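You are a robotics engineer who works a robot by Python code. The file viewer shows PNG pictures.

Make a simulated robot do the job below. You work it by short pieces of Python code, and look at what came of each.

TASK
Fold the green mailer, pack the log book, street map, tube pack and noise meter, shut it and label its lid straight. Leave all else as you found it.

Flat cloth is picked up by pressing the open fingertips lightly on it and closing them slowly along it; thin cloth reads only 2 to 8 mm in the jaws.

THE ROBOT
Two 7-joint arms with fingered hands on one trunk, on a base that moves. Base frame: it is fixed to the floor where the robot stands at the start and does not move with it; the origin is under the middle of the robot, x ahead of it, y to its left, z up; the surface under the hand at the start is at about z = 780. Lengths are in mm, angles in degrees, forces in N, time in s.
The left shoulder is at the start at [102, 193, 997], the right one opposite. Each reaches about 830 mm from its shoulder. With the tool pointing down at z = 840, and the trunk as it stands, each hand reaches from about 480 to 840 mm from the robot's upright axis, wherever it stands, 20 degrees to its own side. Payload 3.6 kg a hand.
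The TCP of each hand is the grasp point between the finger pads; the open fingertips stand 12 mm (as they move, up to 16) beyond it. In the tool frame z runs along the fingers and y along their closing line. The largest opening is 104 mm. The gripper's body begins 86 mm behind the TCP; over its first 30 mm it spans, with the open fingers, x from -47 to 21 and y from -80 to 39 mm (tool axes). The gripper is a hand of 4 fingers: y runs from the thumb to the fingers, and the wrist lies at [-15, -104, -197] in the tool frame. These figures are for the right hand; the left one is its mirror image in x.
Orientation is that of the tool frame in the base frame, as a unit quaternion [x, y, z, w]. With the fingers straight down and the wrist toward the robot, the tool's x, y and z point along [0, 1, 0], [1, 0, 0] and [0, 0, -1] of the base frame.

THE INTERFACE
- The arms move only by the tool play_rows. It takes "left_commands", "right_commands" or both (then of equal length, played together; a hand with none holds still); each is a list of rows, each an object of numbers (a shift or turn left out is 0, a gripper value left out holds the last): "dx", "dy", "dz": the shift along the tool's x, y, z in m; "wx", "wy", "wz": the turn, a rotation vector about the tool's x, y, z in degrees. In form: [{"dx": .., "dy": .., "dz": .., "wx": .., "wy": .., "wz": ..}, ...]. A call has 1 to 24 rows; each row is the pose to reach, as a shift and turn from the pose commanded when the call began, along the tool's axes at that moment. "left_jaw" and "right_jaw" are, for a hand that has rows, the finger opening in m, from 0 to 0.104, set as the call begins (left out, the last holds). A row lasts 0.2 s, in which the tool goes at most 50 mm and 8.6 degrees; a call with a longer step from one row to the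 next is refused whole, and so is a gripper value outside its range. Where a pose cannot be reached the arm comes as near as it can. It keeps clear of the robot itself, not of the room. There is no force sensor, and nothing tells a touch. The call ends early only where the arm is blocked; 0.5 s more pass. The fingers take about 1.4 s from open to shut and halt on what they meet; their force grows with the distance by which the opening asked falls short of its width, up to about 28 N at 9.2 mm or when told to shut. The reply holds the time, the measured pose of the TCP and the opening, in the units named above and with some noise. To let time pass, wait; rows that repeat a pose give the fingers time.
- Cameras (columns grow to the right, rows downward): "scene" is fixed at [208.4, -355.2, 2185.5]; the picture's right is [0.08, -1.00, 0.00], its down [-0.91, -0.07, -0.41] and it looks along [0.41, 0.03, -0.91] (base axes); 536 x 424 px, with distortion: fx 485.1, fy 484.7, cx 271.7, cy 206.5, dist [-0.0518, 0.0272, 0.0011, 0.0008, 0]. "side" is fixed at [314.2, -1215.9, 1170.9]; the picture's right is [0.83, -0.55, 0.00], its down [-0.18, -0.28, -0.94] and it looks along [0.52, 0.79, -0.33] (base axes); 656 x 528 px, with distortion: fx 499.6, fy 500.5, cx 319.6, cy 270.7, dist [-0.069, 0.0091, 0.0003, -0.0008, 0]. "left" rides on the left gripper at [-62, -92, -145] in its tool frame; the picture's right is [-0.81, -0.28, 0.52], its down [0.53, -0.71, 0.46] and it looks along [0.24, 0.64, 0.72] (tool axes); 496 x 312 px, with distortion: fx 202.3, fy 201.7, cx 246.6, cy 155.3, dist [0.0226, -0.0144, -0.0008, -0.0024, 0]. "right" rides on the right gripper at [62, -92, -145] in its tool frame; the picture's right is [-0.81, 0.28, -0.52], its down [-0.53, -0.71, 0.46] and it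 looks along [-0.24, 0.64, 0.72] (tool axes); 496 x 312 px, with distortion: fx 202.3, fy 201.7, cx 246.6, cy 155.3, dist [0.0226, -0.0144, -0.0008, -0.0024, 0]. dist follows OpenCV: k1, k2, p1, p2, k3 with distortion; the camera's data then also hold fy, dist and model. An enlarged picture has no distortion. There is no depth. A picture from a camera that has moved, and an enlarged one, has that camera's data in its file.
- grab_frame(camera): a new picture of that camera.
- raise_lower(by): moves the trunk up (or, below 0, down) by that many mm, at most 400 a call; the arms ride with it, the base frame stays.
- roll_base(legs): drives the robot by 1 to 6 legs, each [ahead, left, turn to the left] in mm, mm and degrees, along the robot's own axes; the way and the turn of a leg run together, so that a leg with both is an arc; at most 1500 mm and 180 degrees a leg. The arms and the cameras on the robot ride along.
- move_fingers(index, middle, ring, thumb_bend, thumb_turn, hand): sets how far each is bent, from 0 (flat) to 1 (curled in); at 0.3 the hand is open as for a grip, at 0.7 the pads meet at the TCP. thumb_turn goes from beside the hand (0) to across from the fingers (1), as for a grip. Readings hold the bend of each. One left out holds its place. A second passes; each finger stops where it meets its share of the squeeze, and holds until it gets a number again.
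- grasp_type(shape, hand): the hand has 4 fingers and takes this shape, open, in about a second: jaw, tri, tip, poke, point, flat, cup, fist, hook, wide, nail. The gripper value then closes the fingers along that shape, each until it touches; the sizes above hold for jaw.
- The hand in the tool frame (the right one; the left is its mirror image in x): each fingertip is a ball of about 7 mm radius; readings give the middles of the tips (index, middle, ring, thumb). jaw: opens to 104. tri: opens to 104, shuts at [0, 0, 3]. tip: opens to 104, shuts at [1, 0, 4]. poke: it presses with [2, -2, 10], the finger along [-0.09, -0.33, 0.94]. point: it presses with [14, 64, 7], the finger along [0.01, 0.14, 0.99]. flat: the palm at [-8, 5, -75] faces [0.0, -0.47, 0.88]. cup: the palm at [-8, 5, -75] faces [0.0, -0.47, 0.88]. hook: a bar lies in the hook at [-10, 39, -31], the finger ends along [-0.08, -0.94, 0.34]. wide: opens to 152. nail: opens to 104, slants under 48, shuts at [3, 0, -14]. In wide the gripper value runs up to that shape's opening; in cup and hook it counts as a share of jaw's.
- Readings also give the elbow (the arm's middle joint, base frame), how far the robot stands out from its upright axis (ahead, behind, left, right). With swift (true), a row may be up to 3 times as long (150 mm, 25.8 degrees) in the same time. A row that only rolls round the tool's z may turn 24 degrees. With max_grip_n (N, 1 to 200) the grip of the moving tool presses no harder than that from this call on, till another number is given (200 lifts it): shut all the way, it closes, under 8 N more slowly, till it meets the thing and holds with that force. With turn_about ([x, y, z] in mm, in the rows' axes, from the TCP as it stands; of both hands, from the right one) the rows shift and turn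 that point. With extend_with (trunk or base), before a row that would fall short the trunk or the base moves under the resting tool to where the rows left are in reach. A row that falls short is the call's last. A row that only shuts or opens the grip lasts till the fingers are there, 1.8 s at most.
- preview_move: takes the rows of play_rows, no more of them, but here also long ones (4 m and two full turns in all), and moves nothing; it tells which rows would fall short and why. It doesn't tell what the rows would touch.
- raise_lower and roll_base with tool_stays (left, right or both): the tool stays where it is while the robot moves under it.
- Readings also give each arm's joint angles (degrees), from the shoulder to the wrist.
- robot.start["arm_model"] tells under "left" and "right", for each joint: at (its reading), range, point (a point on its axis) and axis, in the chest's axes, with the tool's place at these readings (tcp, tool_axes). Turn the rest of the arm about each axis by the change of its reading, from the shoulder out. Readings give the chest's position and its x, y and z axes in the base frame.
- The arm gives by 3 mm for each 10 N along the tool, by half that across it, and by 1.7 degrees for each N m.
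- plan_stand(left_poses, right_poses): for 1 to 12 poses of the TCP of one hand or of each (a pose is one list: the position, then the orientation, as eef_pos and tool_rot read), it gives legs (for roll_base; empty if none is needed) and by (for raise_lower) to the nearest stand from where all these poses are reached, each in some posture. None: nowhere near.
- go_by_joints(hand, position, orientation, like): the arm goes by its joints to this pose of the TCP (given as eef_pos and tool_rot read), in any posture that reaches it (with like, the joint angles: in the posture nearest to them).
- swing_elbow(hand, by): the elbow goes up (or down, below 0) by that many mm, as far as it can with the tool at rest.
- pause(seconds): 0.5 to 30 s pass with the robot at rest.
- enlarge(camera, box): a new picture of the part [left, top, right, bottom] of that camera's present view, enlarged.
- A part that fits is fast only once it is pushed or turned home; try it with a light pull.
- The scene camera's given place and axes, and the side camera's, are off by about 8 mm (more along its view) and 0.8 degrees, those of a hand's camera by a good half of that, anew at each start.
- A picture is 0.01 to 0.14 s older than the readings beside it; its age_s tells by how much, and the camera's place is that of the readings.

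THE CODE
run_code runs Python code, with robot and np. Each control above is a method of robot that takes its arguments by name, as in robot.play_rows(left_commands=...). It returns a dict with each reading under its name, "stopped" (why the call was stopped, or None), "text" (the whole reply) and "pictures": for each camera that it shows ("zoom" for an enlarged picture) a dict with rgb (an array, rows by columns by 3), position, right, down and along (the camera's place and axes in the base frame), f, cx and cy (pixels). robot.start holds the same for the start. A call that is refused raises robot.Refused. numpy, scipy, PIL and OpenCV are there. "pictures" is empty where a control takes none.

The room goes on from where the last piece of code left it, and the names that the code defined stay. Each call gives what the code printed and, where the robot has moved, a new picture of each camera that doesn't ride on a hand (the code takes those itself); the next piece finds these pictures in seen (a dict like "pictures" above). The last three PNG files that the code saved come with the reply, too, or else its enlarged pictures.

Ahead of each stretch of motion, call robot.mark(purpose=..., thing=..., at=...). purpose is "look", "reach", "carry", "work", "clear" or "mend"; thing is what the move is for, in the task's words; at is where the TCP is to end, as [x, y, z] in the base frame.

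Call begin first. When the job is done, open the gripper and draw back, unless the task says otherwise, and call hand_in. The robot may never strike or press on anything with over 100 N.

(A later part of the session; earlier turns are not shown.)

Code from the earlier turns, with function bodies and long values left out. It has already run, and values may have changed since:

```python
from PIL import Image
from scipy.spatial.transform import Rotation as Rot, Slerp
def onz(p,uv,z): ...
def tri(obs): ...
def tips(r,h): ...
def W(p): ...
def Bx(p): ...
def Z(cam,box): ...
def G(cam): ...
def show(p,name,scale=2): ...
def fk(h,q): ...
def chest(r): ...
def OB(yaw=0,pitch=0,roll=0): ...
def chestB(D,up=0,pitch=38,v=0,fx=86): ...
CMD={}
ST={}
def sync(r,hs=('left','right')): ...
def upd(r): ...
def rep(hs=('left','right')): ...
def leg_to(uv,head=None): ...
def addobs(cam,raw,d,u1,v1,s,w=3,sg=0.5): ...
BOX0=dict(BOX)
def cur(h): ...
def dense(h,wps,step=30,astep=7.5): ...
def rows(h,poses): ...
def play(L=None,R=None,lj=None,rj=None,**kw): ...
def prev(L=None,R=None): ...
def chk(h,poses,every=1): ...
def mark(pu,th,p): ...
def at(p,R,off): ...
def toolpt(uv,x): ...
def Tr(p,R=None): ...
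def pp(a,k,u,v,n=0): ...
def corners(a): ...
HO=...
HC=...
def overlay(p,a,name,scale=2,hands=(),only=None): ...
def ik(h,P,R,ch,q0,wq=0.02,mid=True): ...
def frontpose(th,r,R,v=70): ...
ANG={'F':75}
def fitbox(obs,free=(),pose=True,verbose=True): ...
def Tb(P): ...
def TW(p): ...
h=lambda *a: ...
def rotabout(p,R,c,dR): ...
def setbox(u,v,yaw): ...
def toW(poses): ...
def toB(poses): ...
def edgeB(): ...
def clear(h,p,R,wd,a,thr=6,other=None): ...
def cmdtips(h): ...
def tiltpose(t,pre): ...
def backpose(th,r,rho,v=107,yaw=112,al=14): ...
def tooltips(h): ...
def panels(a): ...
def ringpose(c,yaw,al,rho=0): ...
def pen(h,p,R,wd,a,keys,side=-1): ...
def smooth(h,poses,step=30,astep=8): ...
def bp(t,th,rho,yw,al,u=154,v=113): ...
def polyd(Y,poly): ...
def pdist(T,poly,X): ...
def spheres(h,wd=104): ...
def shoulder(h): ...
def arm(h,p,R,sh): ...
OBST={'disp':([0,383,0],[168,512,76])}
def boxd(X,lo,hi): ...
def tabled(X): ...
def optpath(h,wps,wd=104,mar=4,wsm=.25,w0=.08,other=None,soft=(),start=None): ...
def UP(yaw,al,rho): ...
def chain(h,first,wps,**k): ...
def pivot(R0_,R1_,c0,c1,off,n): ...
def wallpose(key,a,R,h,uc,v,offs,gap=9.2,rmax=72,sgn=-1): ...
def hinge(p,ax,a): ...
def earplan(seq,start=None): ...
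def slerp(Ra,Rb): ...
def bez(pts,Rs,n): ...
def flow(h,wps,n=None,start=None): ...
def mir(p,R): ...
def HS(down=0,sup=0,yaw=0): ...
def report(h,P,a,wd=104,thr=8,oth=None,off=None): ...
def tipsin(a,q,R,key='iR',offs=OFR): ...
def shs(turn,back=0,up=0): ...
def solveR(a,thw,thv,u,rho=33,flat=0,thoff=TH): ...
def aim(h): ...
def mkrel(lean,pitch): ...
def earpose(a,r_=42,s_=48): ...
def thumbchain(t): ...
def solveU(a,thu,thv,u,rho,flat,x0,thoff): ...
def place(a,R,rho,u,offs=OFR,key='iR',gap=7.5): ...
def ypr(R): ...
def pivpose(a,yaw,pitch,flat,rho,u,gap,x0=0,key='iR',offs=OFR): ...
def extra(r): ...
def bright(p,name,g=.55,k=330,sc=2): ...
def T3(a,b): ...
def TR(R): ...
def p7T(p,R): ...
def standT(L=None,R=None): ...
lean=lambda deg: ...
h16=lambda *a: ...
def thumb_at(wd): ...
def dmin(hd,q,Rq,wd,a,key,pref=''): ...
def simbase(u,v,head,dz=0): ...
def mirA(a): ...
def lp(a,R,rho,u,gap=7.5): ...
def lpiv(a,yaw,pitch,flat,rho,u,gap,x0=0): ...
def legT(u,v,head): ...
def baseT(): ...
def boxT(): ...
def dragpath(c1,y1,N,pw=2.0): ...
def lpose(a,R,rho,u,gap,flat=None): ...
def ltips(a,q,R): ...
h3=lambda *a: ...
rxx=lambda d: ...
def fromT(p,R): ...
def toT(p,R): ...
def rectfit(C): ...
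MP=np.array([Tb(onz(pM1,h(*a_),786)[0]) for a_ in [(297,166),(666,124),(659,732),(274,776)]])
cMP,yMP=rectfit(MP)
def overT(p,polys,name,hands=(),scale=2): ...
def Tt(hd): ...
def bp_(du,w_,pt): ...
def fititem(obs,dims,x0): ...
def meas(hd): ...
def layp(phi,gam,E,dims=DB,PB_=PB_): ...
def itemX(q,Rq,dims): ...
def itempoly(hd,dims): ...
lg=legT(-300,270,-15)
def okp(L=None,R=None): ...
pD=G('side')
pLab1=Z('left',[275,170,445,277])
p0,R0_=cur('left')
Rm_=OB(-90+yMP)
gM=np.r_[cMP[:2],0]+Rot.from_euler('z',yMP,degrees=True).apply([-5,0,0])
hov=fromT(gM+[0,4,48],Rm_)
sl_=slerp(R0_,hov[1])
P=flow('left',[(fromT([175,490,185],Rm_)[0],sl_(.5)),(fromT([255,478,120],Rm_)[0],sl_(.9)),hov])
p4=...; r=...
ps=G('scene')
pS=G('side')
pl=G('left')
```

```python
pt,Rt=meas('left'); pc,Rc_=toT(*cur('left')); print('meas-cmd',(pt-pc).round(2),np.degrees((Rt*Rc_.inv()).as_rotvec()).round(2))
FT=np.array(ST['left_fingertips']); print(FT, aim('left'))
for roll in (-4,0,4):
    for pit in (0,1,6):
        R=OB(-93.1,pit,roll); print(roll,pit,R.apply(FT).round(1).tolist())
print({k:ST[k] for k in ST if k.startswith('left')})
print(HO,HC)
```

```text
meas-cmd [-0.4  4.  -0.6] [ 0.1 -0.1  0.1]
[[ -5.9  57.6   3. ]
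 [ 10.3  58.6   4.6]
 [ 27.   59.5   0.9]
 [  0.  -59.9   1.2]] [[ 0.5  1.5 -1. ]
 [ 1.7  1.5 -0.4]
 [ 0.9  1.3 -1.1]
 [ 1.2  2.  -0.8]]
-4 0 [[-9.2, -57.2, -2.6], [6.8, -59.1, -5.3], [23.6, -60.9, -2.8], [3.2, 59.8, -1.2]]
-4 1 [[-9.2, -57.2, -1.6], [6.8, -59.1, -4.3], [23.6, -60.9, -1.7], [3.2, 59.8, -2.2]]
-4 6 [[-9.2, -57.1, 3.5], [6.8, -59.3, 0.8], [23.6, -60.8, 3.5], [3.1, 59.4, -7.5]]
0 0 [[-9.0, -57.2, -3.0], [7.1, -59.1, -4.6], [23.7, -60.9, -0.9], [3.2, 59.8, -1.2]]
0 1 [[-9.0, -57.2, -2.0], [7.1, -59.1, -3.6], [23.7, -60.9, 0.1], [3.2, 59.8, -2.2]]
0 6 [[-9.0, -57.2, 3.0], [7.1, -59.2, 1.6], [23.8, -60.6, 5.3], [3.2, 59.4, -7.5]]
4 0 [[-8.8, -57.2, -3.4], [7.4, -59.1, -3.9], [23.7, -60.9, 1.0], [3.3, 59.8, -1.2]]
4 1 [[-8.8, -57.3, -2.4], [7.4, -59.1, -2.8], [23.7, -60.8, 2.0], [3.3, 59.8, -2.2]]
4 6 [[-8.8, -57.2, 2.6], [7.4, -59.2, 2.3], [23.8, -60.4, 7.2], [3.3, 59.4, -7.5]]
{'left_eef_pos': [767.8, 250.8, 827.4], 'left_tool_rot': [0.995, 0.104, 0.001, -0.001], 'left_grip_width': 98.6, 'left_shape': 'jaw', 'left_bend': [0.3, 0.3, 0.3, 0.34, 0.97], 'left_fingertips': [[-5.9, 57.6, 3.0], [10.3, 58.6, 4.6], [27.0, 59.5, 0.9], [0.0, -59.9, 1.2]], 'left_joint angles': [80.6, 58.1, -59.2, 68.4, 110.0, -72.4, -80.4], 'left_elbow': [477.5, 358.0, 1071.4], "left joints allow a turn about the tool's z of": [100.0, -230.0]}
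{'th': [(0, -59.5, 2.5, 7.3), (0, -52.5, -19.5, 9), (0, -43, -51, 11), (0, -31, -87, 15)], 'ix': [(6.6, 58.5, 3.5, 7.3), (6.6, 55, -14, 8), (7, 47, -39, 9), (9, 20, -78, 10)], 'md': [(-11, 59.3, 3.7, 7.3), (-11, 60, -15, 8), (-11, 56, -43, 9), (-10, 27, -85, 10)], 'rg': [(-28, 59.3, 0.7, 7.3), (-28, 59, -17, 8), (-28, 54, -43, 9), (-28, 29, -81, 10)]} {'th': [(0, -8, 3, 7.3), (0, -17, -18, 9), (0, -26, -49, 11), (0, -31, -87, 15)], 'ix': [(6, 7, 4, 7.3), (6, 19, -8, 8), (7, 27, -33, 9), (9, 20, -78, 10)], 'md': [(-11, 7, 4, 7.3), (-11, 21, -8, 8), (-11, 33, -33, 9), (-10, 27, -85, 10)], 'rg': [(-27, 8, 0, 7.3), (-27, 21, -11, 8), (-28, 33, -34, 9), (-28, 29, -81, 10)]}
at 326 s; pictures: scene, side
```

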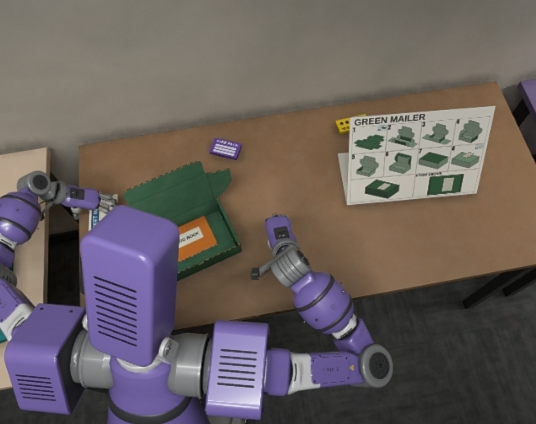

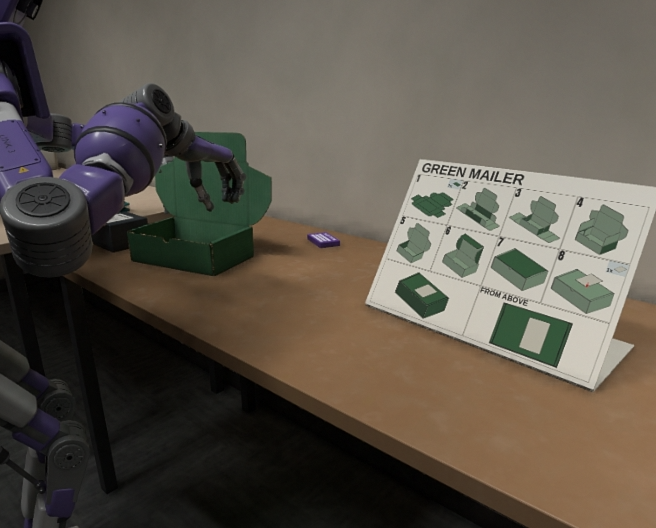

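```python
sync(ST,['left'])
def fpose(fc,yaw,pit,roll,FT_):
    "pose (table) that puts the midpoint of index and middle tips at fc"
    R=OB(yaw,pit,roll); return np.array(fc,float)-R.apply(FT_[:2].mean(0)),R
p1,R1=fpose([290.4,392.5,9.3],-89.5,1,4,FT)
P=flow('left',[fromT(p1+[0,1,14],R1),fromT(p1,R1)],n=4)
print(p1,(p1+R1.apply(FT)).round(1))
if okp(L=P):
    mark('reach','street map',P[-1][0]); r=play(L=P); extra(r); Tt('left')
    pl=G('left'); overT(pl,[MP,np.array([[150,526.5,0],[450,526.5,0]])],'c.png',hands=('left',),scale=2)
```

```text
[287.4 450.6  11.9] [[282.3 392.9   9.5]
 [298.5 392.1   9.1]
 [314.9 391.4  13.9]
 [287.  510.5   9.7]]
['every row is in reach']
left TCP table [288.6 449.7  11.3] tips [[283.4, 392.0, 8.9], [299.7, 391.1, 8.4], [316.1, 390.4, 13.3], [288.1, 509.5, 9.1]] w 98.6 elbow [ 21. 643. 279.] q [ 75.  58. -58.  70. 110. -63. -81.]
at 327 s; pictures: scene, side, c.png
```

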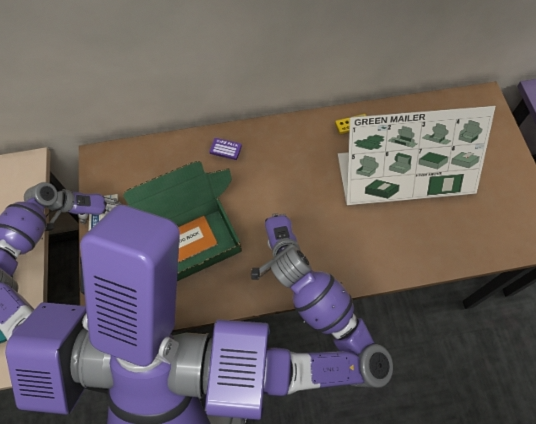

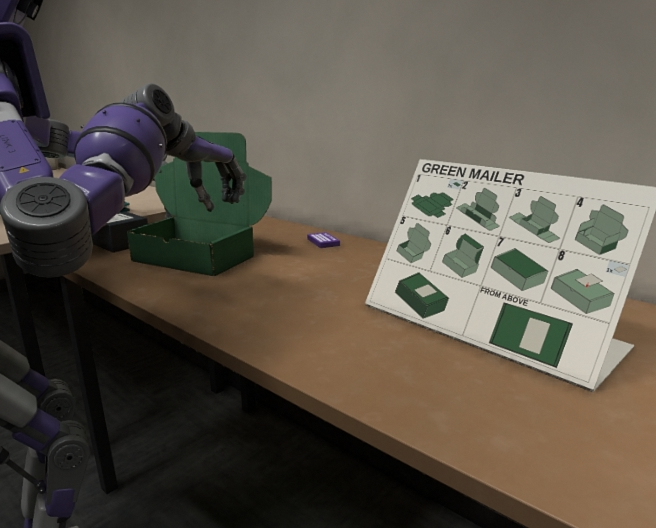

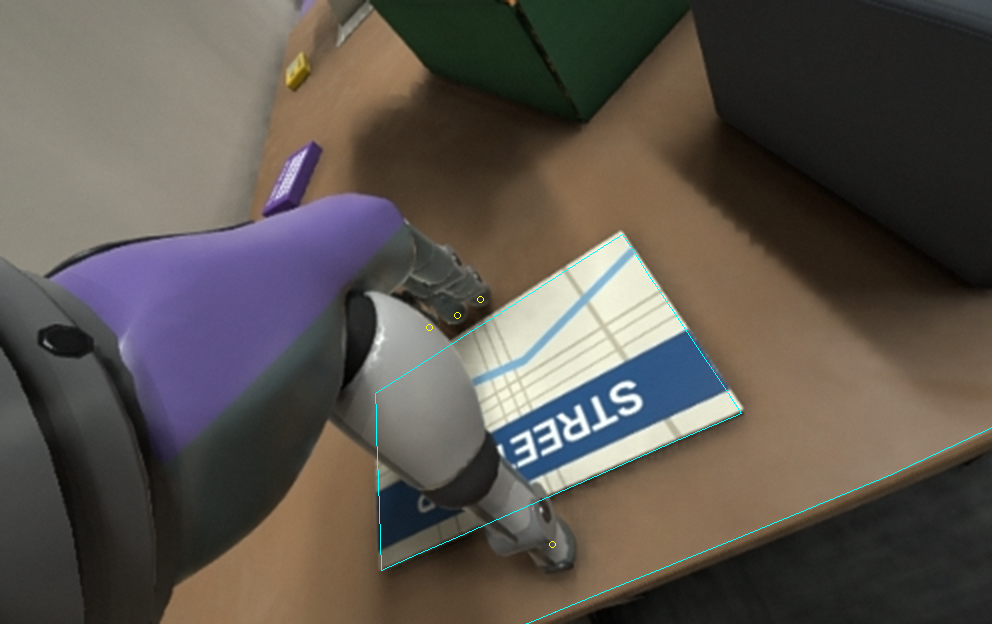

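```python
pz=Z('left',[230,180,400,312]); overT(pz,[MP,MP*[1,1,0],np.array([[150,526.5,0],[450,526.5,0]])],'c.png',hands=('left',),scale=2); show(pz,'d.png',2); print(pz['rgb'].shape)
```

```text
(312, 496, 3)
at 327 s; pictures: c.png, d.png
```

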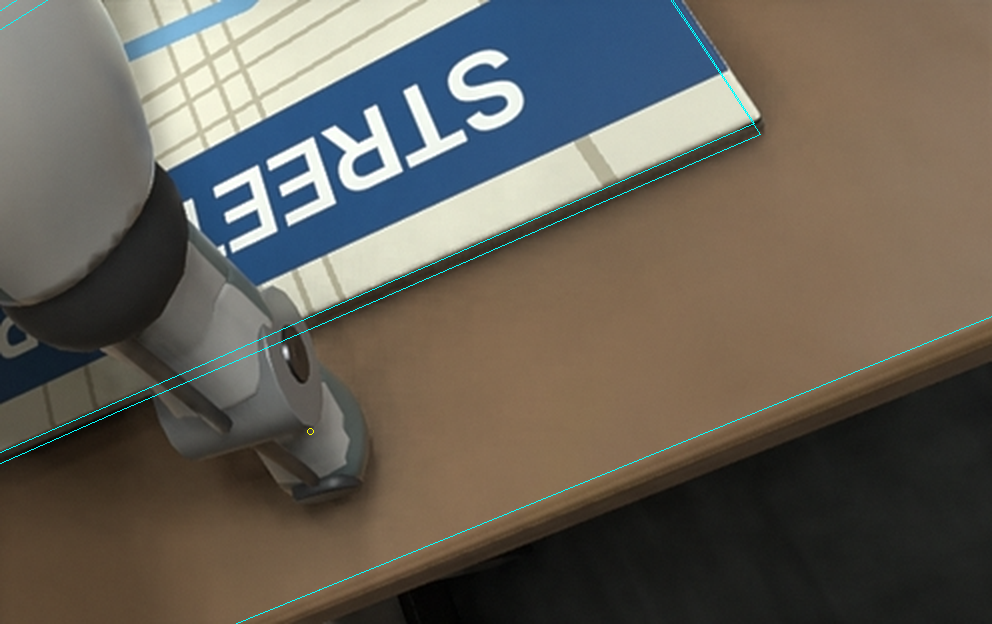

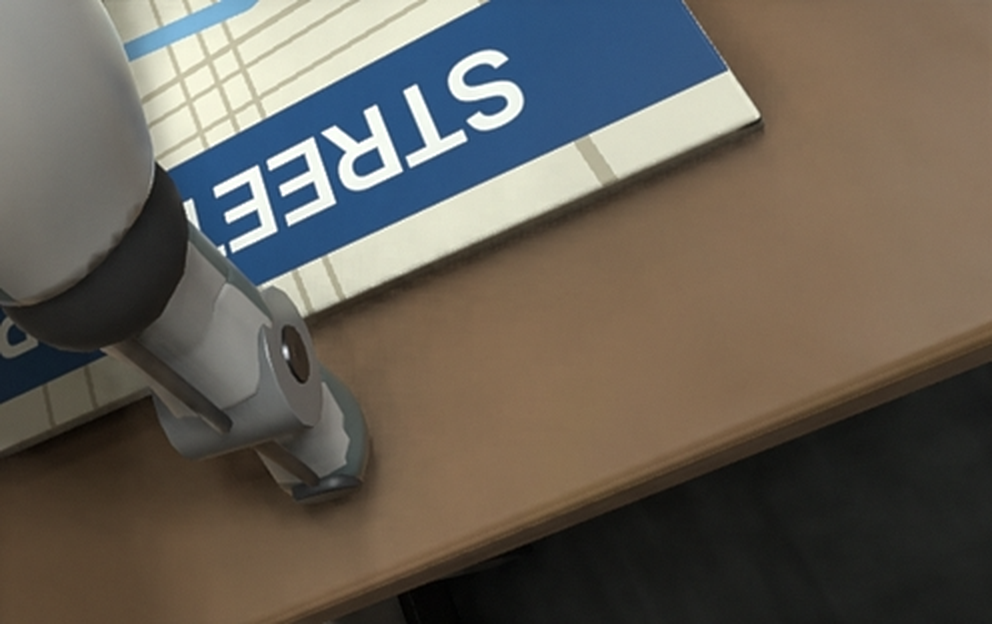

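```python
FT95=FT+np.array([[0,-4.4,1.2],[0,-4.4,1.2],[0,-4.4,1.2],[0,4.4,1.0]])
seq=[(397.5,10.0,1),(404,9.6,1),(413,9.3,1),(423,9.3,1),(432,9.3,2),(438,9.3,4.5),(442,9.3,7)]
PT=[fpose([289.4,v,z],-89.5,pit,4,FT95) for v,z,pit in seq]
for p,R in PT: print(p.round(1),(p+R.apply(FT95)).round(1).tolist())
P=[fromT(*x) for x in PT]
if okp(L=P):
    mark('work','street map',P[-1][0]); r=play(L=P,lj=95); extra(r); Tt('left'); print(ST['left_fingertips'])
    pl=G('left'); overT(pl,[MP+[0,43,1],np.array([[150,530,0],[450,530,0]])],'c.png',hands=('left',),scale=2)
```

```text
[286.4 451.3  13.9] [[281.3, 397.9, 10.2], [297.5, 397.1, 9.8], [313.9, 396.4, 14.6], [286.1, 506.7, 10.7]]
[286.4 457.8  13.5] [[281.3, 404.4, 9.8], [297.5, 403.6, 9.4], [313.9, 402.9, 14.2], [286.1, 513.2, 10.3]]
[286.4 466.8  13.2] [[281.3, 413.4, 9.5], [297.5, 412.6, 9.1], [313.9, 411.9, 13.9], [286.1, 522.2, 10.0]]
[286.4 476.8  13.2] [[281.3, 423.4, 9.5], [297.5, 422.6, 9.1], [313.9, 421.9, 13.9], [286.1, 532.2, 10.0]]
[286.4 485.8  12.3] [[281.3, 432.4, 9.5], [297.5, 431.6, 9.1], [313.9, 431.0, 14.0], [286.1, 541.2, 8.1]]
[286.4 491.9   9.9] [[281.3, 438.4, 9.5], [297.5, 437.6, 9.1], [313.9, 437.2, 14.0], [286.1, 547.0, 3.4]]
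[286.4 495.9   7.6] [[281.3, 442.5, 9.5], [297.5, 441.5, 9.1], [313.9, 441.4, 14.1], [286.1, 550.7, -1.4]]
['every row is in reach']
left TCP table [288.5 495.8   7.5] tips [[283.4, 440.6, 9.6], [300.8, 441.2, 11.0], [316.6, 441.9, 15.3], [287.7, 550.2, -1.6]] w 93.6 elbow [ 12. 648. 276.] q [ 70.  59. -52.  60. 119. -68. -95.]
[[-5.9, 54.9, 4.3], [11.5, 54.7, 4.0], [27.6, 54.7, 0.8], [-0.4, -55.1, 2.3]]
at 329 s; pictures: scene, side, c.png
```

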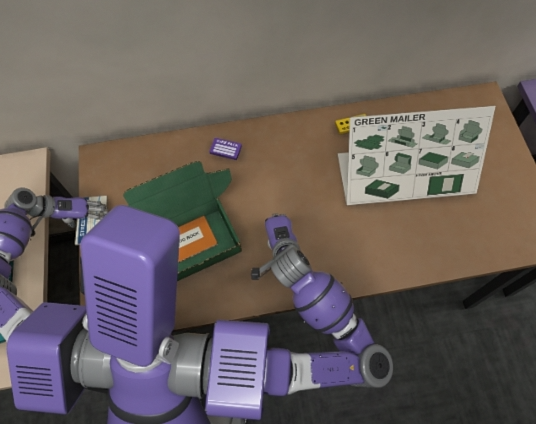

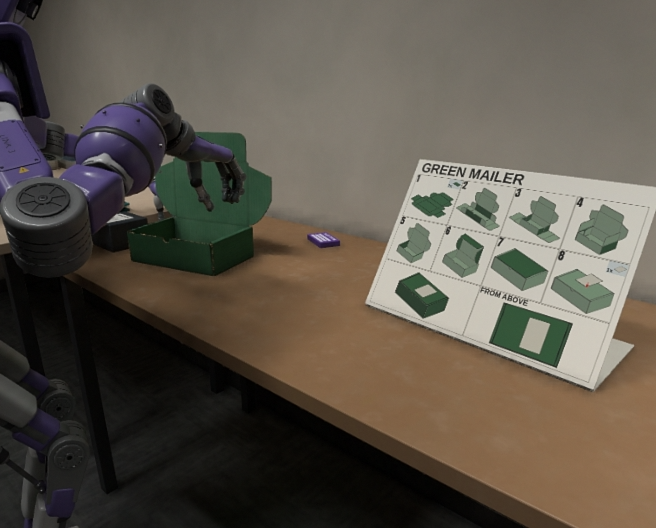

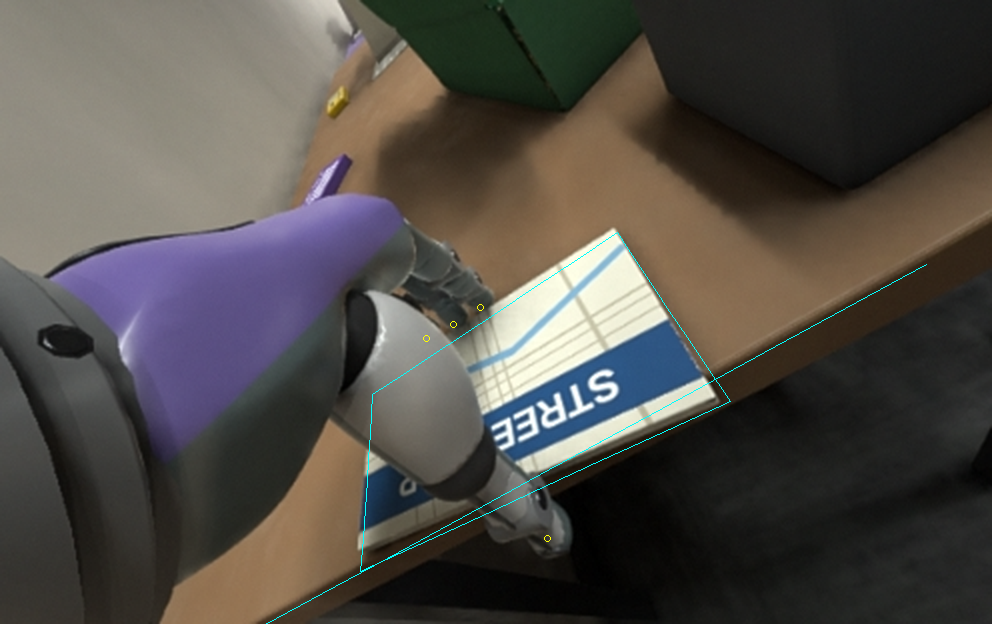

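```python
pz=Z('left',[160,100,400,300]); overT(pz,[MP+[0,43,1],np.array([[150,528,0],[450,528,0]])],'c.png',hands=('left',),scale=2); bright(pz,'d.png',g=.7,k=290)
pz2=Z('scene',[60,170,140,260]); overT(pz2,[MP+[0,43,1],np.array([[150,528,0],[450,528,0]])],'e.png',hands=('left',),scale=2)
```

```text
at 329 s; pictures: c.png, d.png, e.png
```

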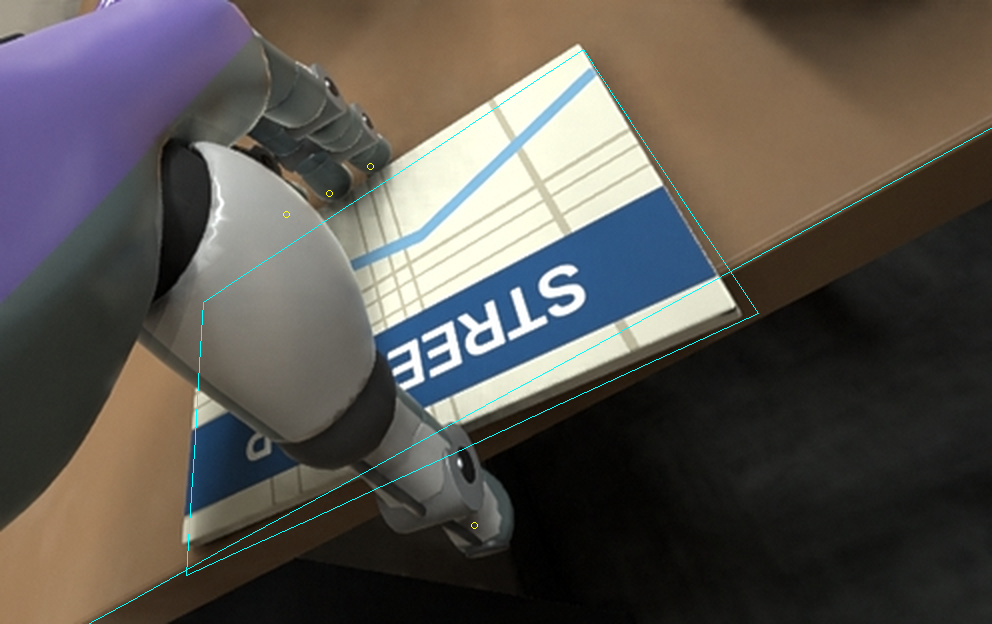

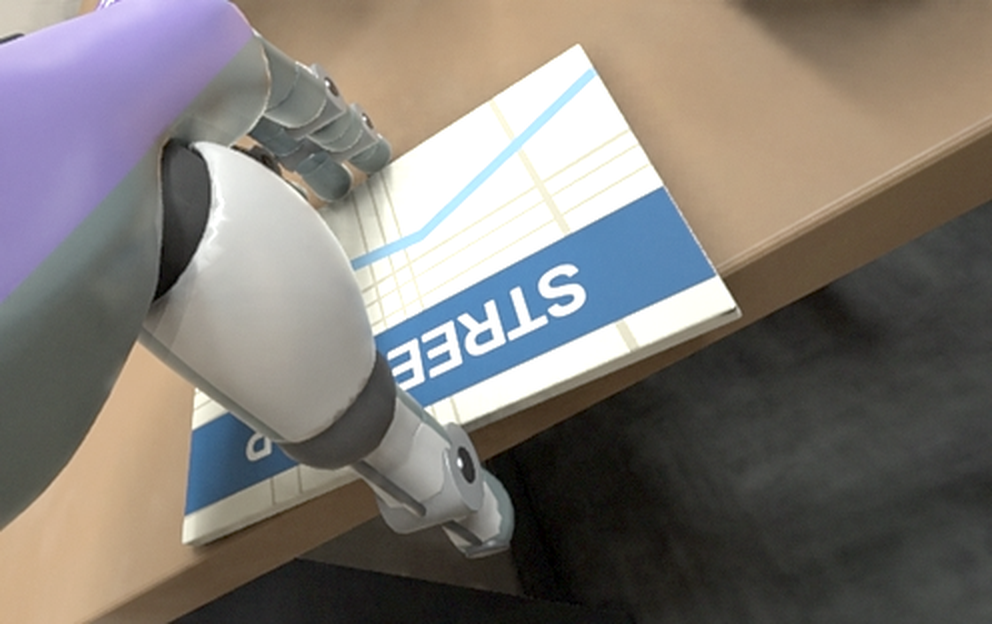

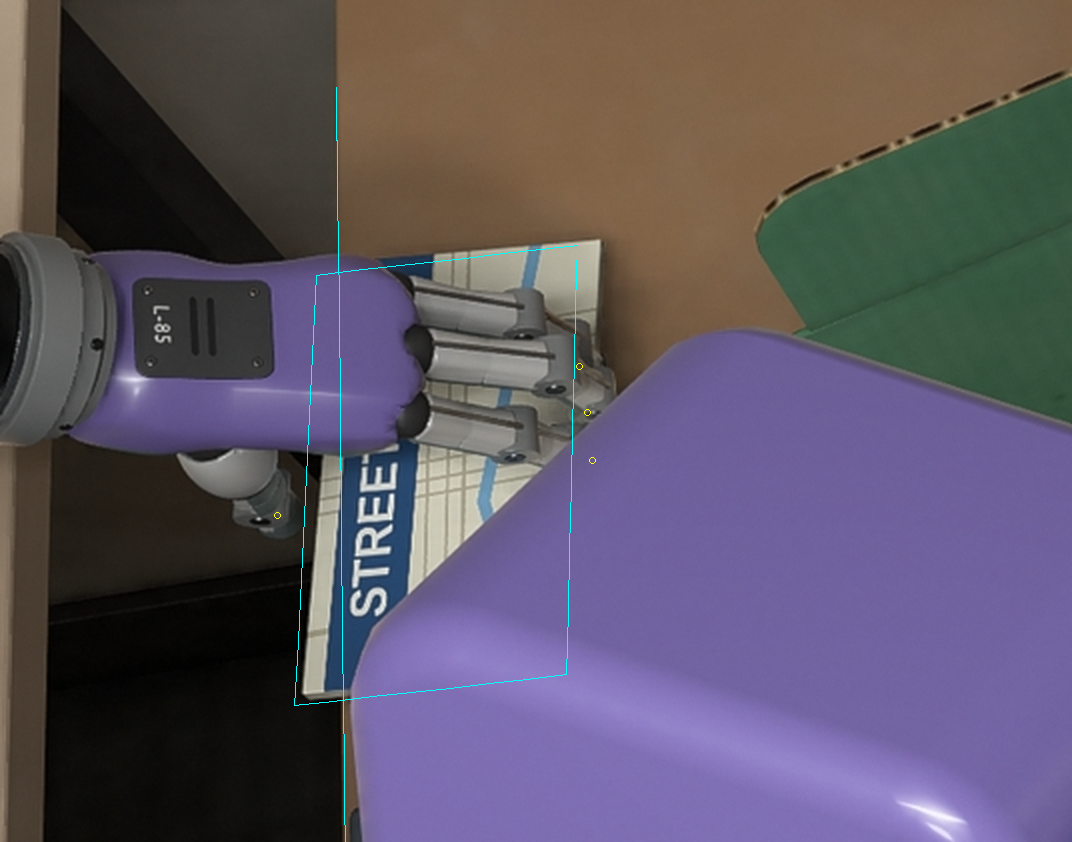

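```python
C1=Tb(onz(pz,np.array([h(580,44),h(738,310),h(182,541)]),787)); print(C1.round(1))
C2=Tb(onz(pz2,np.array([h(601,239),h(303,693)]),787)); print(C2.round(1))
print(tri([(pz,h(738,310)),(pz2,h(303,693))]), Tb(tri([(pz,h(738,310)),(pz2,h(303,693))])[0]))
pz3=Z('left',[205,130,265,175]); overT(pz3,[MP+[0,43,1],MP+[0,38,1]],'c.png',hands=('left',),scale=2); bright(pz3,'d.png',g=.7,k=290)
print(Tb(pz3['position']))
```

```text
[[207.8 449.4   7. ]
 [215.9 539.    7. ]
 [374.9 523.3   7. ]]
[[368.6 435.6   7. ]
 [217.4 538.7   7. ]]
(array([680.8, 311.3, 787.5]), [0.7, 0.7]) [216.5 538.8   7.5]
[216.7 595.5 135.5]
at 329 s; pictures: c.png, d.png
```

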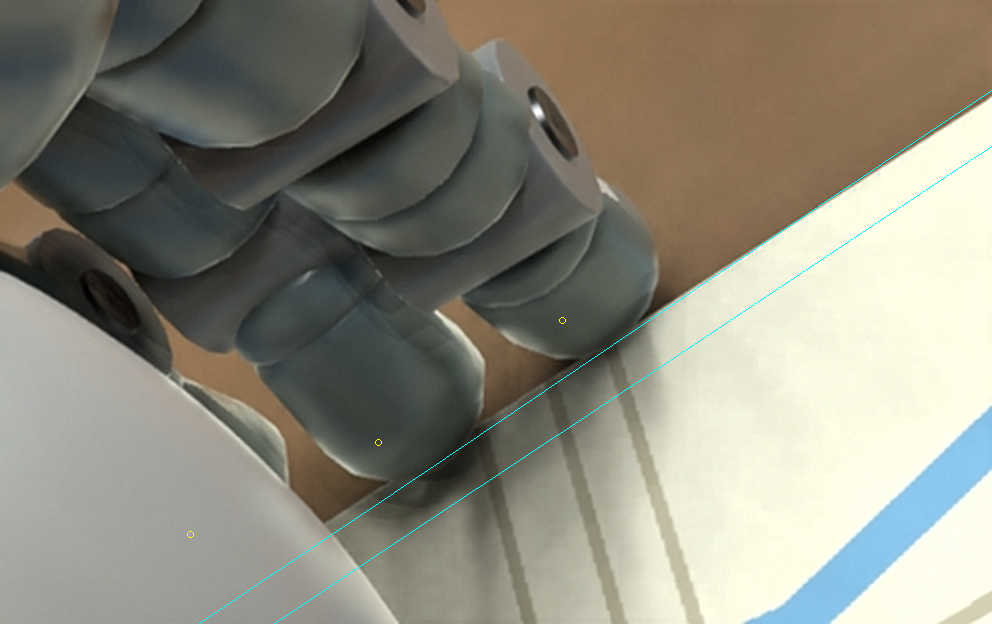

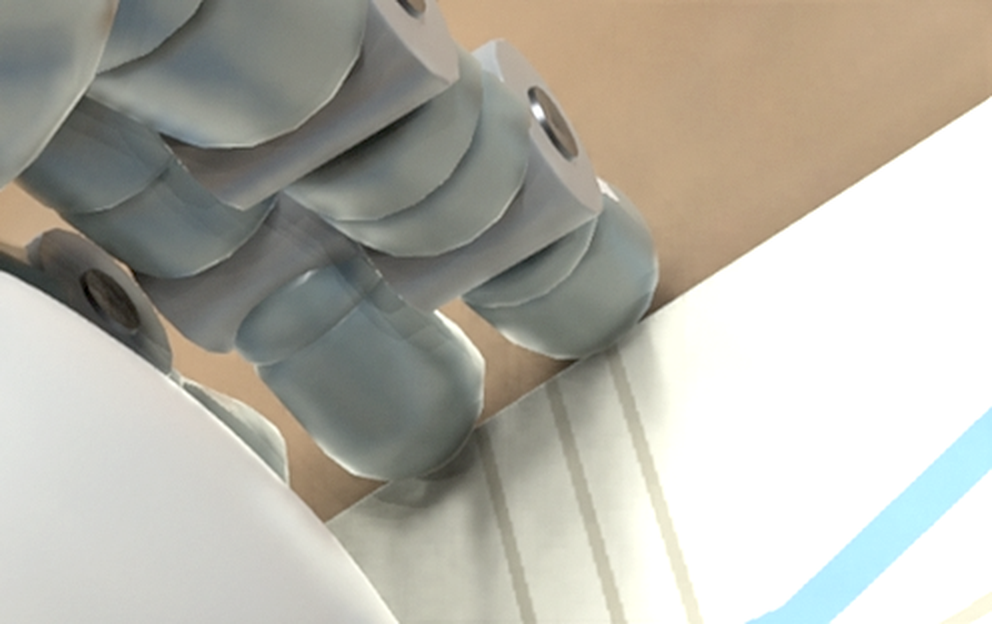

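```python
def avg(hd,n=8):
    T=[];Pp=[];Wd=[]
    for i in range(n):
        r=robot.grab_frame(camera='side'); T.append(Tb(tips(r,hd))); Pp.append(Tb(r[hd+'_eef_pos'])); Wd.append(r[hd+'_grip_width'])
    print(hd,'tcp',np.mean(Pp,0).round(1),'cmd',Tb(CMD[hd][0]).round(1),'tips',np.mean(T,0).round(1).tolist(),'sd',np.std(T,0).mean().round(2),'w',np.mean(Wd).round(1),r[hd+'_fingertips'],r[hd+'_bend']); return np.mean(Pp,0),np.mean(T,0)
_=avg('left')
```

```text
Traceback (most recent call last):
  File "code205", line 6, in <module>
    _=avg('left')
  File "code205", line 4, in avg
    r=robot.grab_frame(camera='side'); T.append(Tb(tips(r,hd))); Pp.append(Tb(r[hd+'_eef_pos'])); Wd.append(r[hd+'_grip_width'])
                                                   ~~~~^^^^^^
  File "code6", line 5, in tips
    R=Rot.from_quat(r[h+'_tool_rot']); return np.array(r[h+'_eef_pos'])+R.apply(np.array(r[h+'_fingertips']))
                    ~^^^^^^^^^^^^^^^
KeyError: 'left_tool_rot'
at 329 s; pictures: none, as the robot has not moved
```

```python
p0,R0t=toT(*cur('left'))
R2=OB(-91,7,4)
fc0=p0+R0t.apply(FT95[:2].mean(0)); print(fc0)
PT=[fpose(fc0+[0,-4.5,0],-90.5,6.5,4,FT95),fpose(fc0+[0,-4.5,-3.3],-91,6,4,FT95)]
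P=[fromT(*x) for x in PT]
mark('reach','street map',P[-1][0]); r=play(L=P); extra(r); Tt('left'); print(PT[-1][0].round(1),ST['left_fingertips'])
MP2=np.array([[375,523.5,7],[368,435,7],[208,449.4,7],[216,538.8,7]])
pz3=Z('left',[205,130,265,175]); overT(pz3,[MP2],'c.png',hands=('left',),scale=2)
pz=Z('left',[160,100,400,300]); overT(pz,[MP2,np.array([[150,527,0],[450,527,0]])],'d.png',hands=('left',),scale=2)
```

```text
[289.4 442.    9.3]
left TCP table [288.4 490.    6.6] tips [[281.8, 435.0, 7.8], [299.1, 435.1, 9.2], [315.0, 435.2, 13.4], [289.1, 544.5, -1.6]] w 94.9 elbow [ 18. 642. 274.] q [ 72.  58. -53.  59. 117. -69. -95.]
[287.8 491.4   5.2] [[-5.9, 54.9, 4.3], [11.5, 54.7, 4.0], [27.6, 54.7, 0.8], [-0.4, -55.1, 2.3]]
at 330 s; pictures: scene, side, c.png, d.png
```

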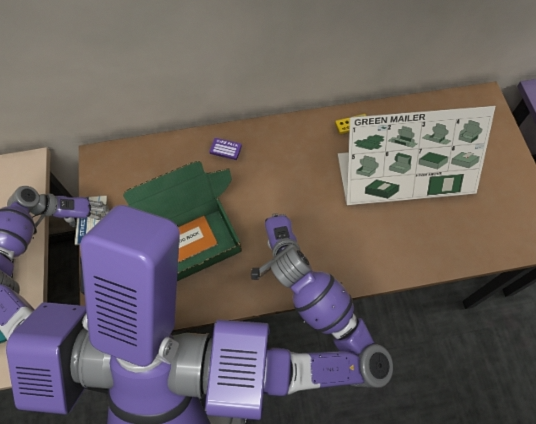

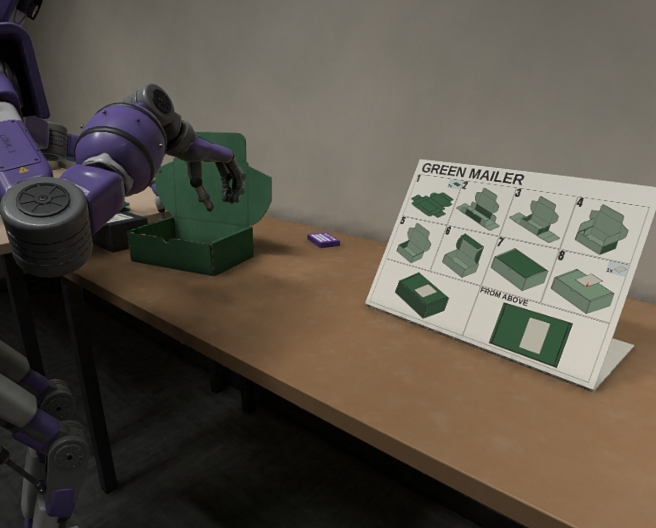

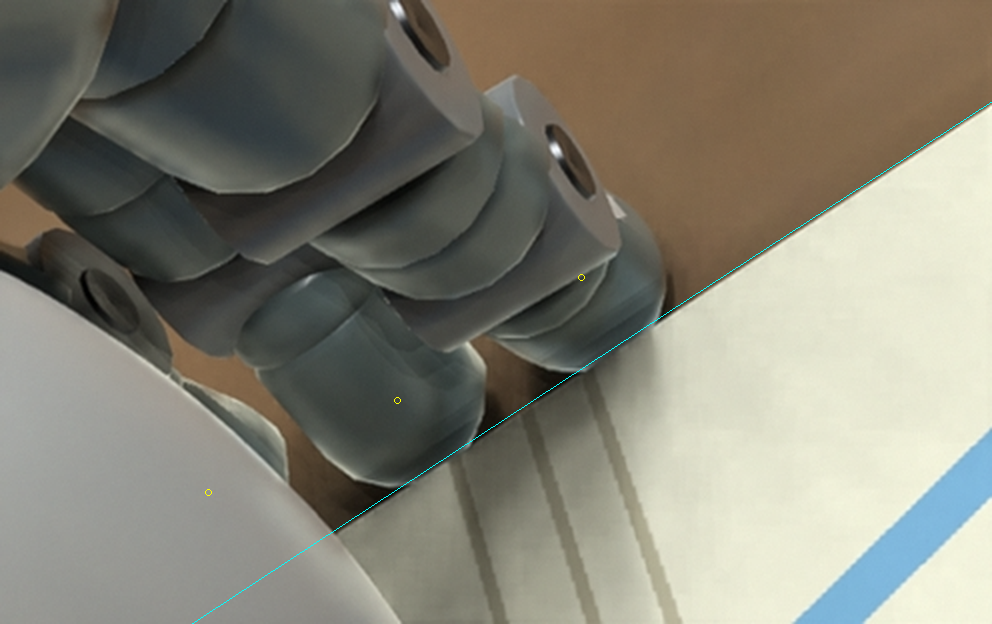

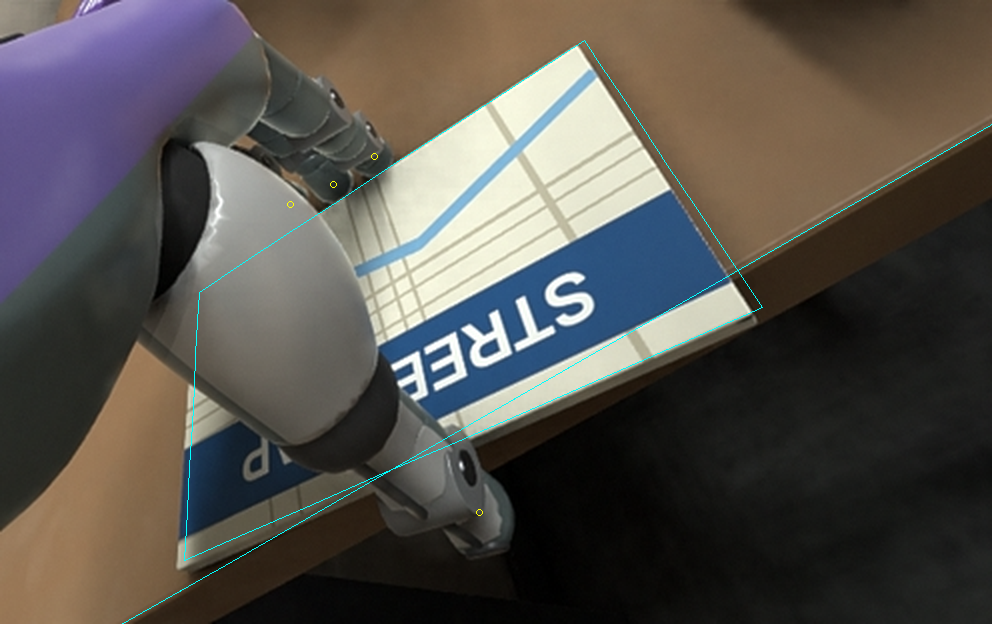

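```python
FTn=np.array(ST['left_fingertips'])
p0,R0t=toT(*cur('left')); fc0=p0+R0t.apply(FTn[:2].mean(0)); print(fc0)
PT=[fpose(fc0+[0,0.5,0.5],-93,6,-1,FTn)]*3
print((PT[0][0]+PT[0][1].apply(FTn)).round(1))
P=[fromT(*x) for x in PT]
mark('reach','street map',P[-1][0]); r=play(L=P,lj=78,max_grip_n=6); extra(r); Tt('left'); print(PT[-1][0].round(1),ST['left_fingertips'])
pz3=Z('left',[205,130,265,175]); overT(pz3,[MP2],'c.png',hands=('left',),scale=2)
pz=Z('left',[160,100,400,300]); overT(pz,[MP2,np.array([[150,527,0],[450,527,0]])],'d.png',hands=('left',),scale=2)
```

```text
[289.9 436.5   7. ]
[[281.2 437.3   7.5]
 [298.6 436.6   7.5]
 [314.8 436.1  10.4]
 [292.5 546.5  -2.1]]
left TCP table [291.1 491.3   5.6] tips [[281.9, 440.3, 7.6], [299.0, 439.0, 6.6], [315.6, 440.1, 10.2], [293.8, 540.3, -2.8]] w 88.1 elbow [ 40. 615. 271.] q [ 77.  52. -55.  49. 116. -78. -97.]
[290.1 492.    5.9] [[-6.4, 51.4, 3.7], [10.7, 51.6, 4.4], [27.2, 50.0, 0.4], [0.1, -49.7, 3.0]]
at 331 s; pictures: scene, side, c.png, d.png
```

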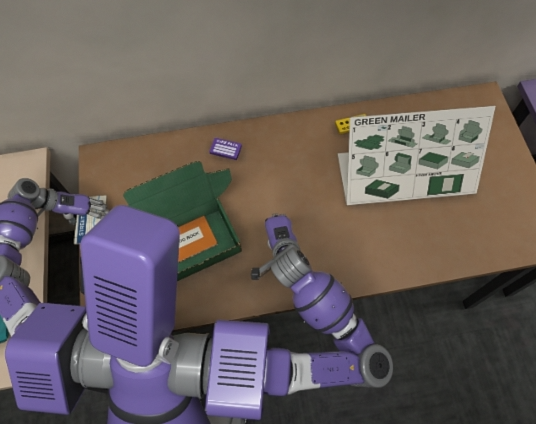

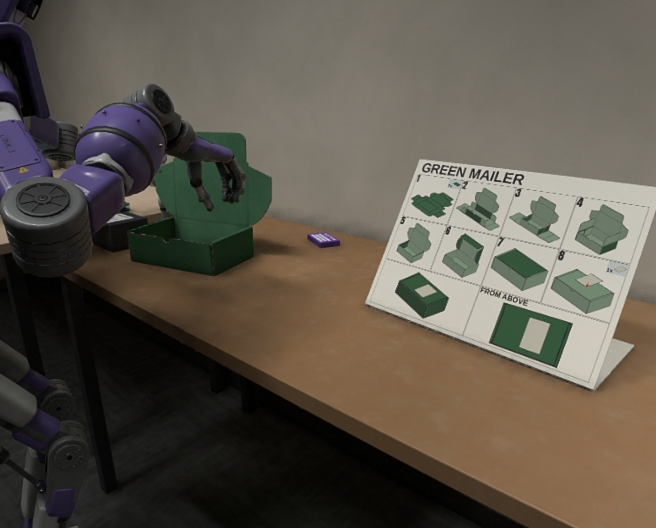

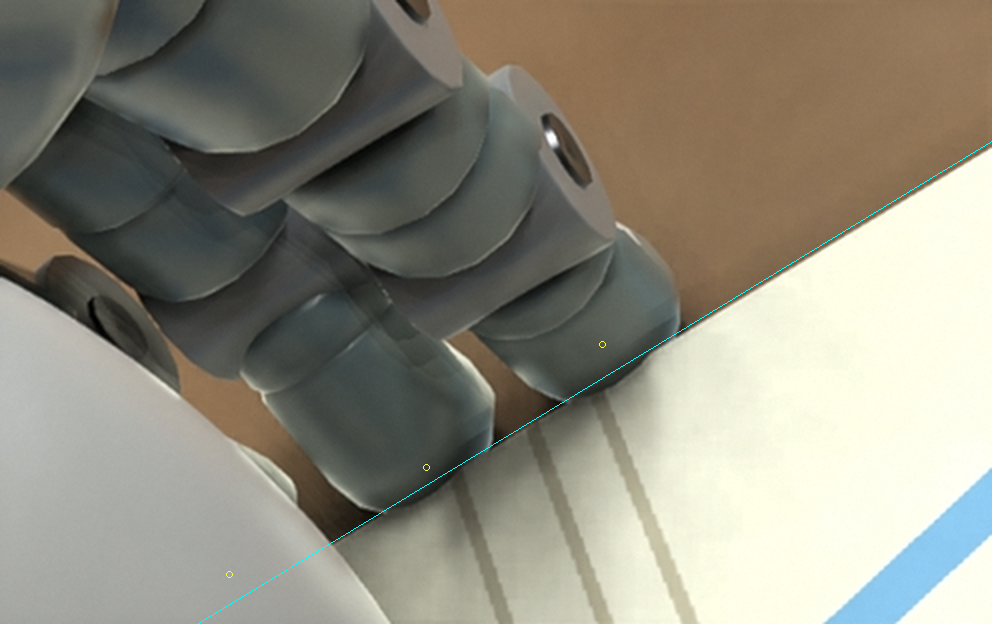

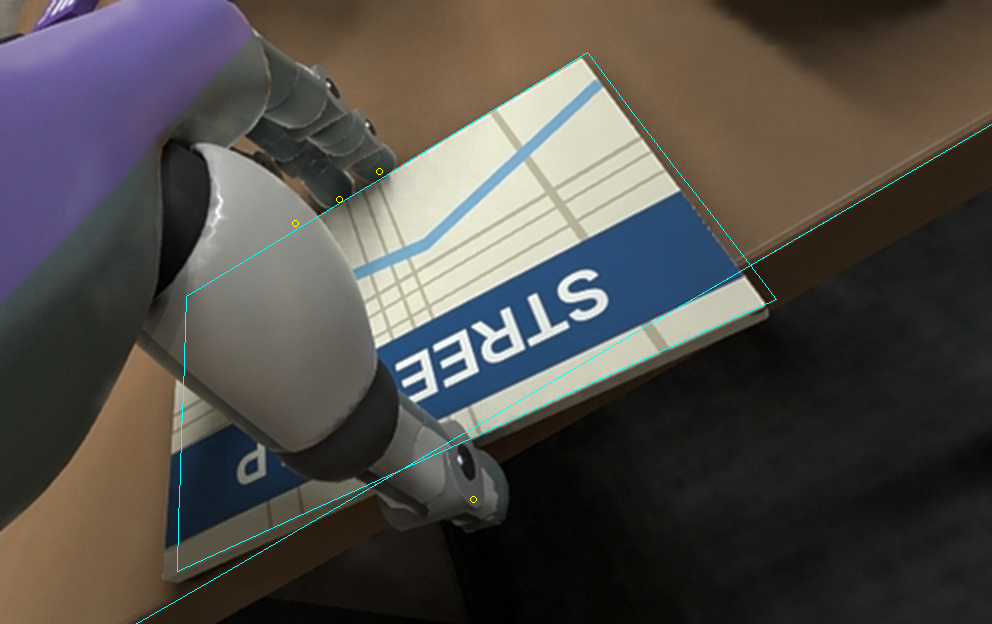

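```python
def shT(hd,S=None):
    S=S or ST; c,C=chest(S); return Tb(c+C@np.array([20,192.6*(1 if hd=='left' else -1),0])),S['robot x, y, heading'][2]-BOX0['a']
def armT(hd,p,R,S=None):
    sh,hdg=shT(hd,S); Rz=Rot.from_euler('z',hdg,degrees=True)
    wr,el,D,q6,ball=arm(hd,Rz.inv().apply(p),Rz.inv()*R,Rz.inv().apply(sh)); return Rz.apply(wr),Rz.apply(el),D,q6,Rz.apply(ball)
print(armT('left',*meas('left')),armT('right',*meas('right')))
DM=np.array([159.6,89.2,7])
pt,Rt=meas('left'); cM=MP2.mean(0)+[1.5,0,-3.5]; RM=Rot.from_euler('z',-5.3,degrees=True)
relc=Rt.inv().apply(cM-pt); relR=Rt.inv()*RM; print(relc,relR.as_euler('xyz',degrees=True))
def obd(X,k): 
    lo,hi=OBST[k][:2]; return np.linalg.norm(np.maximum(0,np.maximum(np.array(lo)-X,X-np.array(hi))),axis=1)
def chk(hd,PT,wd,dims=None,S=None,a=None,thr=10,obs=('disp','board')):
    a=a or ANG
    for i,(p,R) in enumerate(PT):
        wr,el,D,q6,ball=armT(hd,p,R,S); q,Rq=fromT(p,R); w_=wd[i] if isinstance(wd,list) else wd
        s=f'{i} {p.round()} D{D:.0f} q6 {q6:.0f} el {el.round()} '+clear(hd,q,Rq,w_,a,thr)
        sp,nm=spheres(hd,w_); XS=p+R.apply(sp[:,:3])
        FA=np.array([el,el*.7+wr*.3,ball]); rf=np.array([62,55,72])
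        for k in obs:
            d=(obd(XS,k)-sp[:,3]).min(); d2=(obd(FA,k)-rf).min()
            if d<25: s+=f' hand-{k}:{d:.0f}'
            if d2<40: s+=f' arm-{k}:{d2:.0f}'
        FB=Bx(TW(FA))
        for k,(T,poly) in panels(a).items():
            d=(pdist(T,poly,FB)-rf).min()
            if d<25: s+=f' arm-{k}:{d:.0f}'
        if (FA[:,2]-rf).min()<30: s+=f' arm-table:{(FA[:,2]-rf).min():.0f}'
        if dims is not None:
            g=np.array([[sx,sy,sz] for sx in np.linspace(-1,1,9) for sy in np.linspace(-1,1,5) for sz in(-1,1)])*dims/2
            X=p+R.apply(relc+relR.apply(g)); XB=Bx(TW(X))
            for k,(T,poly) in panels(a).items():
                d=pdist(T,poly,XB).min()
                if d<thr+4: s+=f' item-{k}:{d:.0f}'
            for k in obs:
                d=obd(X,k).min()
                if d<25: s+=f' item-{k}:{d:.0f}'
        print(s)
p0,R0t=toT(*cur('left'))
def Ry(y,p=6,r=-1): return OB(y,p,r)
bT=lambda u,v,w:Tb(W([u,v,w]))
wp=[(p0+[0,-3,25],Ry(-93)),(np.array([275,478,85.]),Ry(-93)),(np.array([185,470,122.]),Ry(-93)),(np.array([85,440,125.]),Ry(-93)),(np.array([66,335,125.]),Ry(-88)),(np.array([100,225,125.]),Ry(-55)),(bT(-22,0,120),Ry(-10)),(bT(-8,0,110),Ry(18))]
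P=flow('left',[fromT(*x) for x in wp]); PT=[toT(*x) for x in P]
chk('left',PT,89,DM); okp(L=P)
```

```text
(array([316.2, 614.9, 189.8]), array([ 29.9, 594.5, 231.1]), np.float64(571.7400497809742), np.float64(89.65685125524975), array([212.5, 607.5, 204.8])) (array([-85. , -72.2, 360.6]), array([-295.5, -177. ,  190.8]), np.float64(242.92791478507715), np.float64(80.53997902110459), array([-161.3, -110.2,  299.1]))
[2.4 4.3 2.5] [-173.7    0.8    2.2]
0 [289. 487.  46.] D554 q6 93 el [ 24. 607. 235.] 
1 [276. 478.  83.] D530 q6 95 el [ 13. 619. 236.] 
2 [248. 476. 105.] D498 q6 97 el [ -9. 634. 228.]  item-disp:23
3 [206. 474. 119.] D456 q6 98 el [-41. 649. 216.] 
4 [166. 465. 123.] D416 q6 98 el [-71. 657. 205.] 
5 [123. 452. 124.] D373 q6 97 el [-103.  662.  194.] 
6 [ 88. 441. 125.] D337 q6 97 el [-130.  664.  188.] 
7 [ 70. 417. 125.] D309 q6 93 el [-140.  664.  185.] 
8 [ 66. 393. 125.] D296 q6 90 el [-132.  661.  184.] 
9 [ 63. 368. 125.] D286 q6 86 el [-122.  657.  183.] 
10 [ 68. 330. 125.] D279 q6 82 el [-96. 646. 180.] 
11 [ 76. 300. 125.] D271 q6 78 el [-80. 634. 176.] 
12 [ 85. 272. 125.] D266 q6 76 el [-62. 617. 171.] 
13 [ 93. 247. 125.] D265 q6 77 el [-46. 597. 165.] 
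14 [ 99. 228. 125.] D264 q6 79 el [-34. 577. 159.] 
15 [104. 215. 125.] D264 q6 83 el [-26. 557. 154.]  arm-disp:31
16 [109. 202. 124.] D268 q6 87 el [-19. 535. 148.]  arm-disp:16
17 [114. 191. 124.] D275 q6 92 el [-14. 512. 143.]  arm-disp:7
18 [118. 182. 123.] D284 q6 96 el [-12. 489. 139.]  arm-disp:2
19 [122. 176. 122.] D294 q6 101 el [-11. 469. 136.]  arm-disp:-1
20 [126. 174. 120.] D305 q6 105 el [-11. 451. 134.]  arm-disp:-3
21 [128. 175. 119.] D315 q6 110 el [-12. 436. 133.]  arm-disp:-4
22 [132. 176. 116.] D327 q6 113 el [-12. 423. 133.]  arm-disp:-4
23 [136. 177. 113.] D342 q6 117 el [-12. 410. 134.]  arm-disp:-3
24 [140. 178. 110.] D358 q6 120 el [-11. 399. 136.]  arm-disp:-1
['every row is in reach']
at 331 s; pictures: scene, side
```

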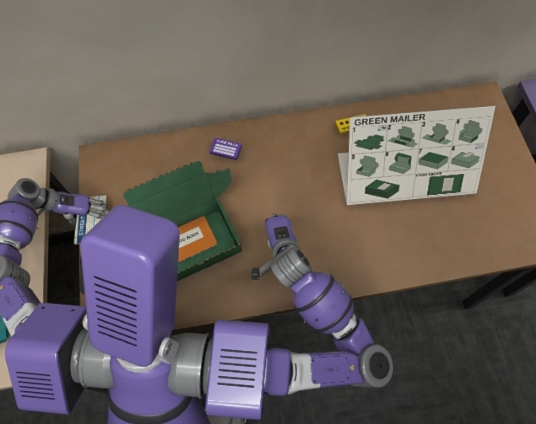

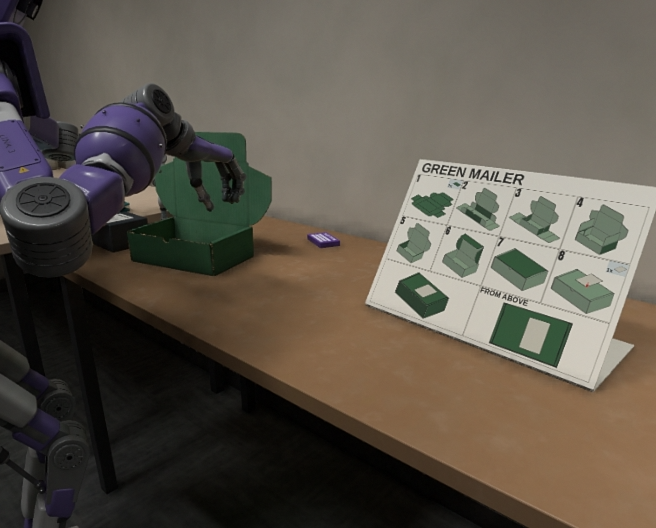

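```python
PT=[(p0+[0,0,3],Ry(-93)),(p0+[0,0,9],Ry(-93)),(p0+[0,-5,19],Ry(-93)),(p0+[-2,-12,33],Ry(-93))]
P=[fromT(*x) for x in PT]
mark('carry','street map',P[-1][0]); r=play(L=P); extra(r); Tt('left'); print(ST['left_fingertips'])
pz=Z('left',[160,100,400,300]); overT(pz,itempoly('left',DM),'d.png',hands=('left',),scale=2)
```

```text
left TCP table [288.6 479.4  38.1] tips [[280.9, 433.4, 39.5], [297.1, 431.9, 37.9], [313.3, 431.4, 42.5], [291.3, 523.2, 30.5]] w 77.3 elbow [ 34. 633. 290.] q [ 79.  56. -57.  58. 117. -77. -91.]
[[-5.2, 46.2, 3.4], [11.1, 46.7, 4.7], [27.2, 46.8, -0.2], [0.4, -44.5, 3.1]]
at 332 s; pictures: scene, side, d.png
```

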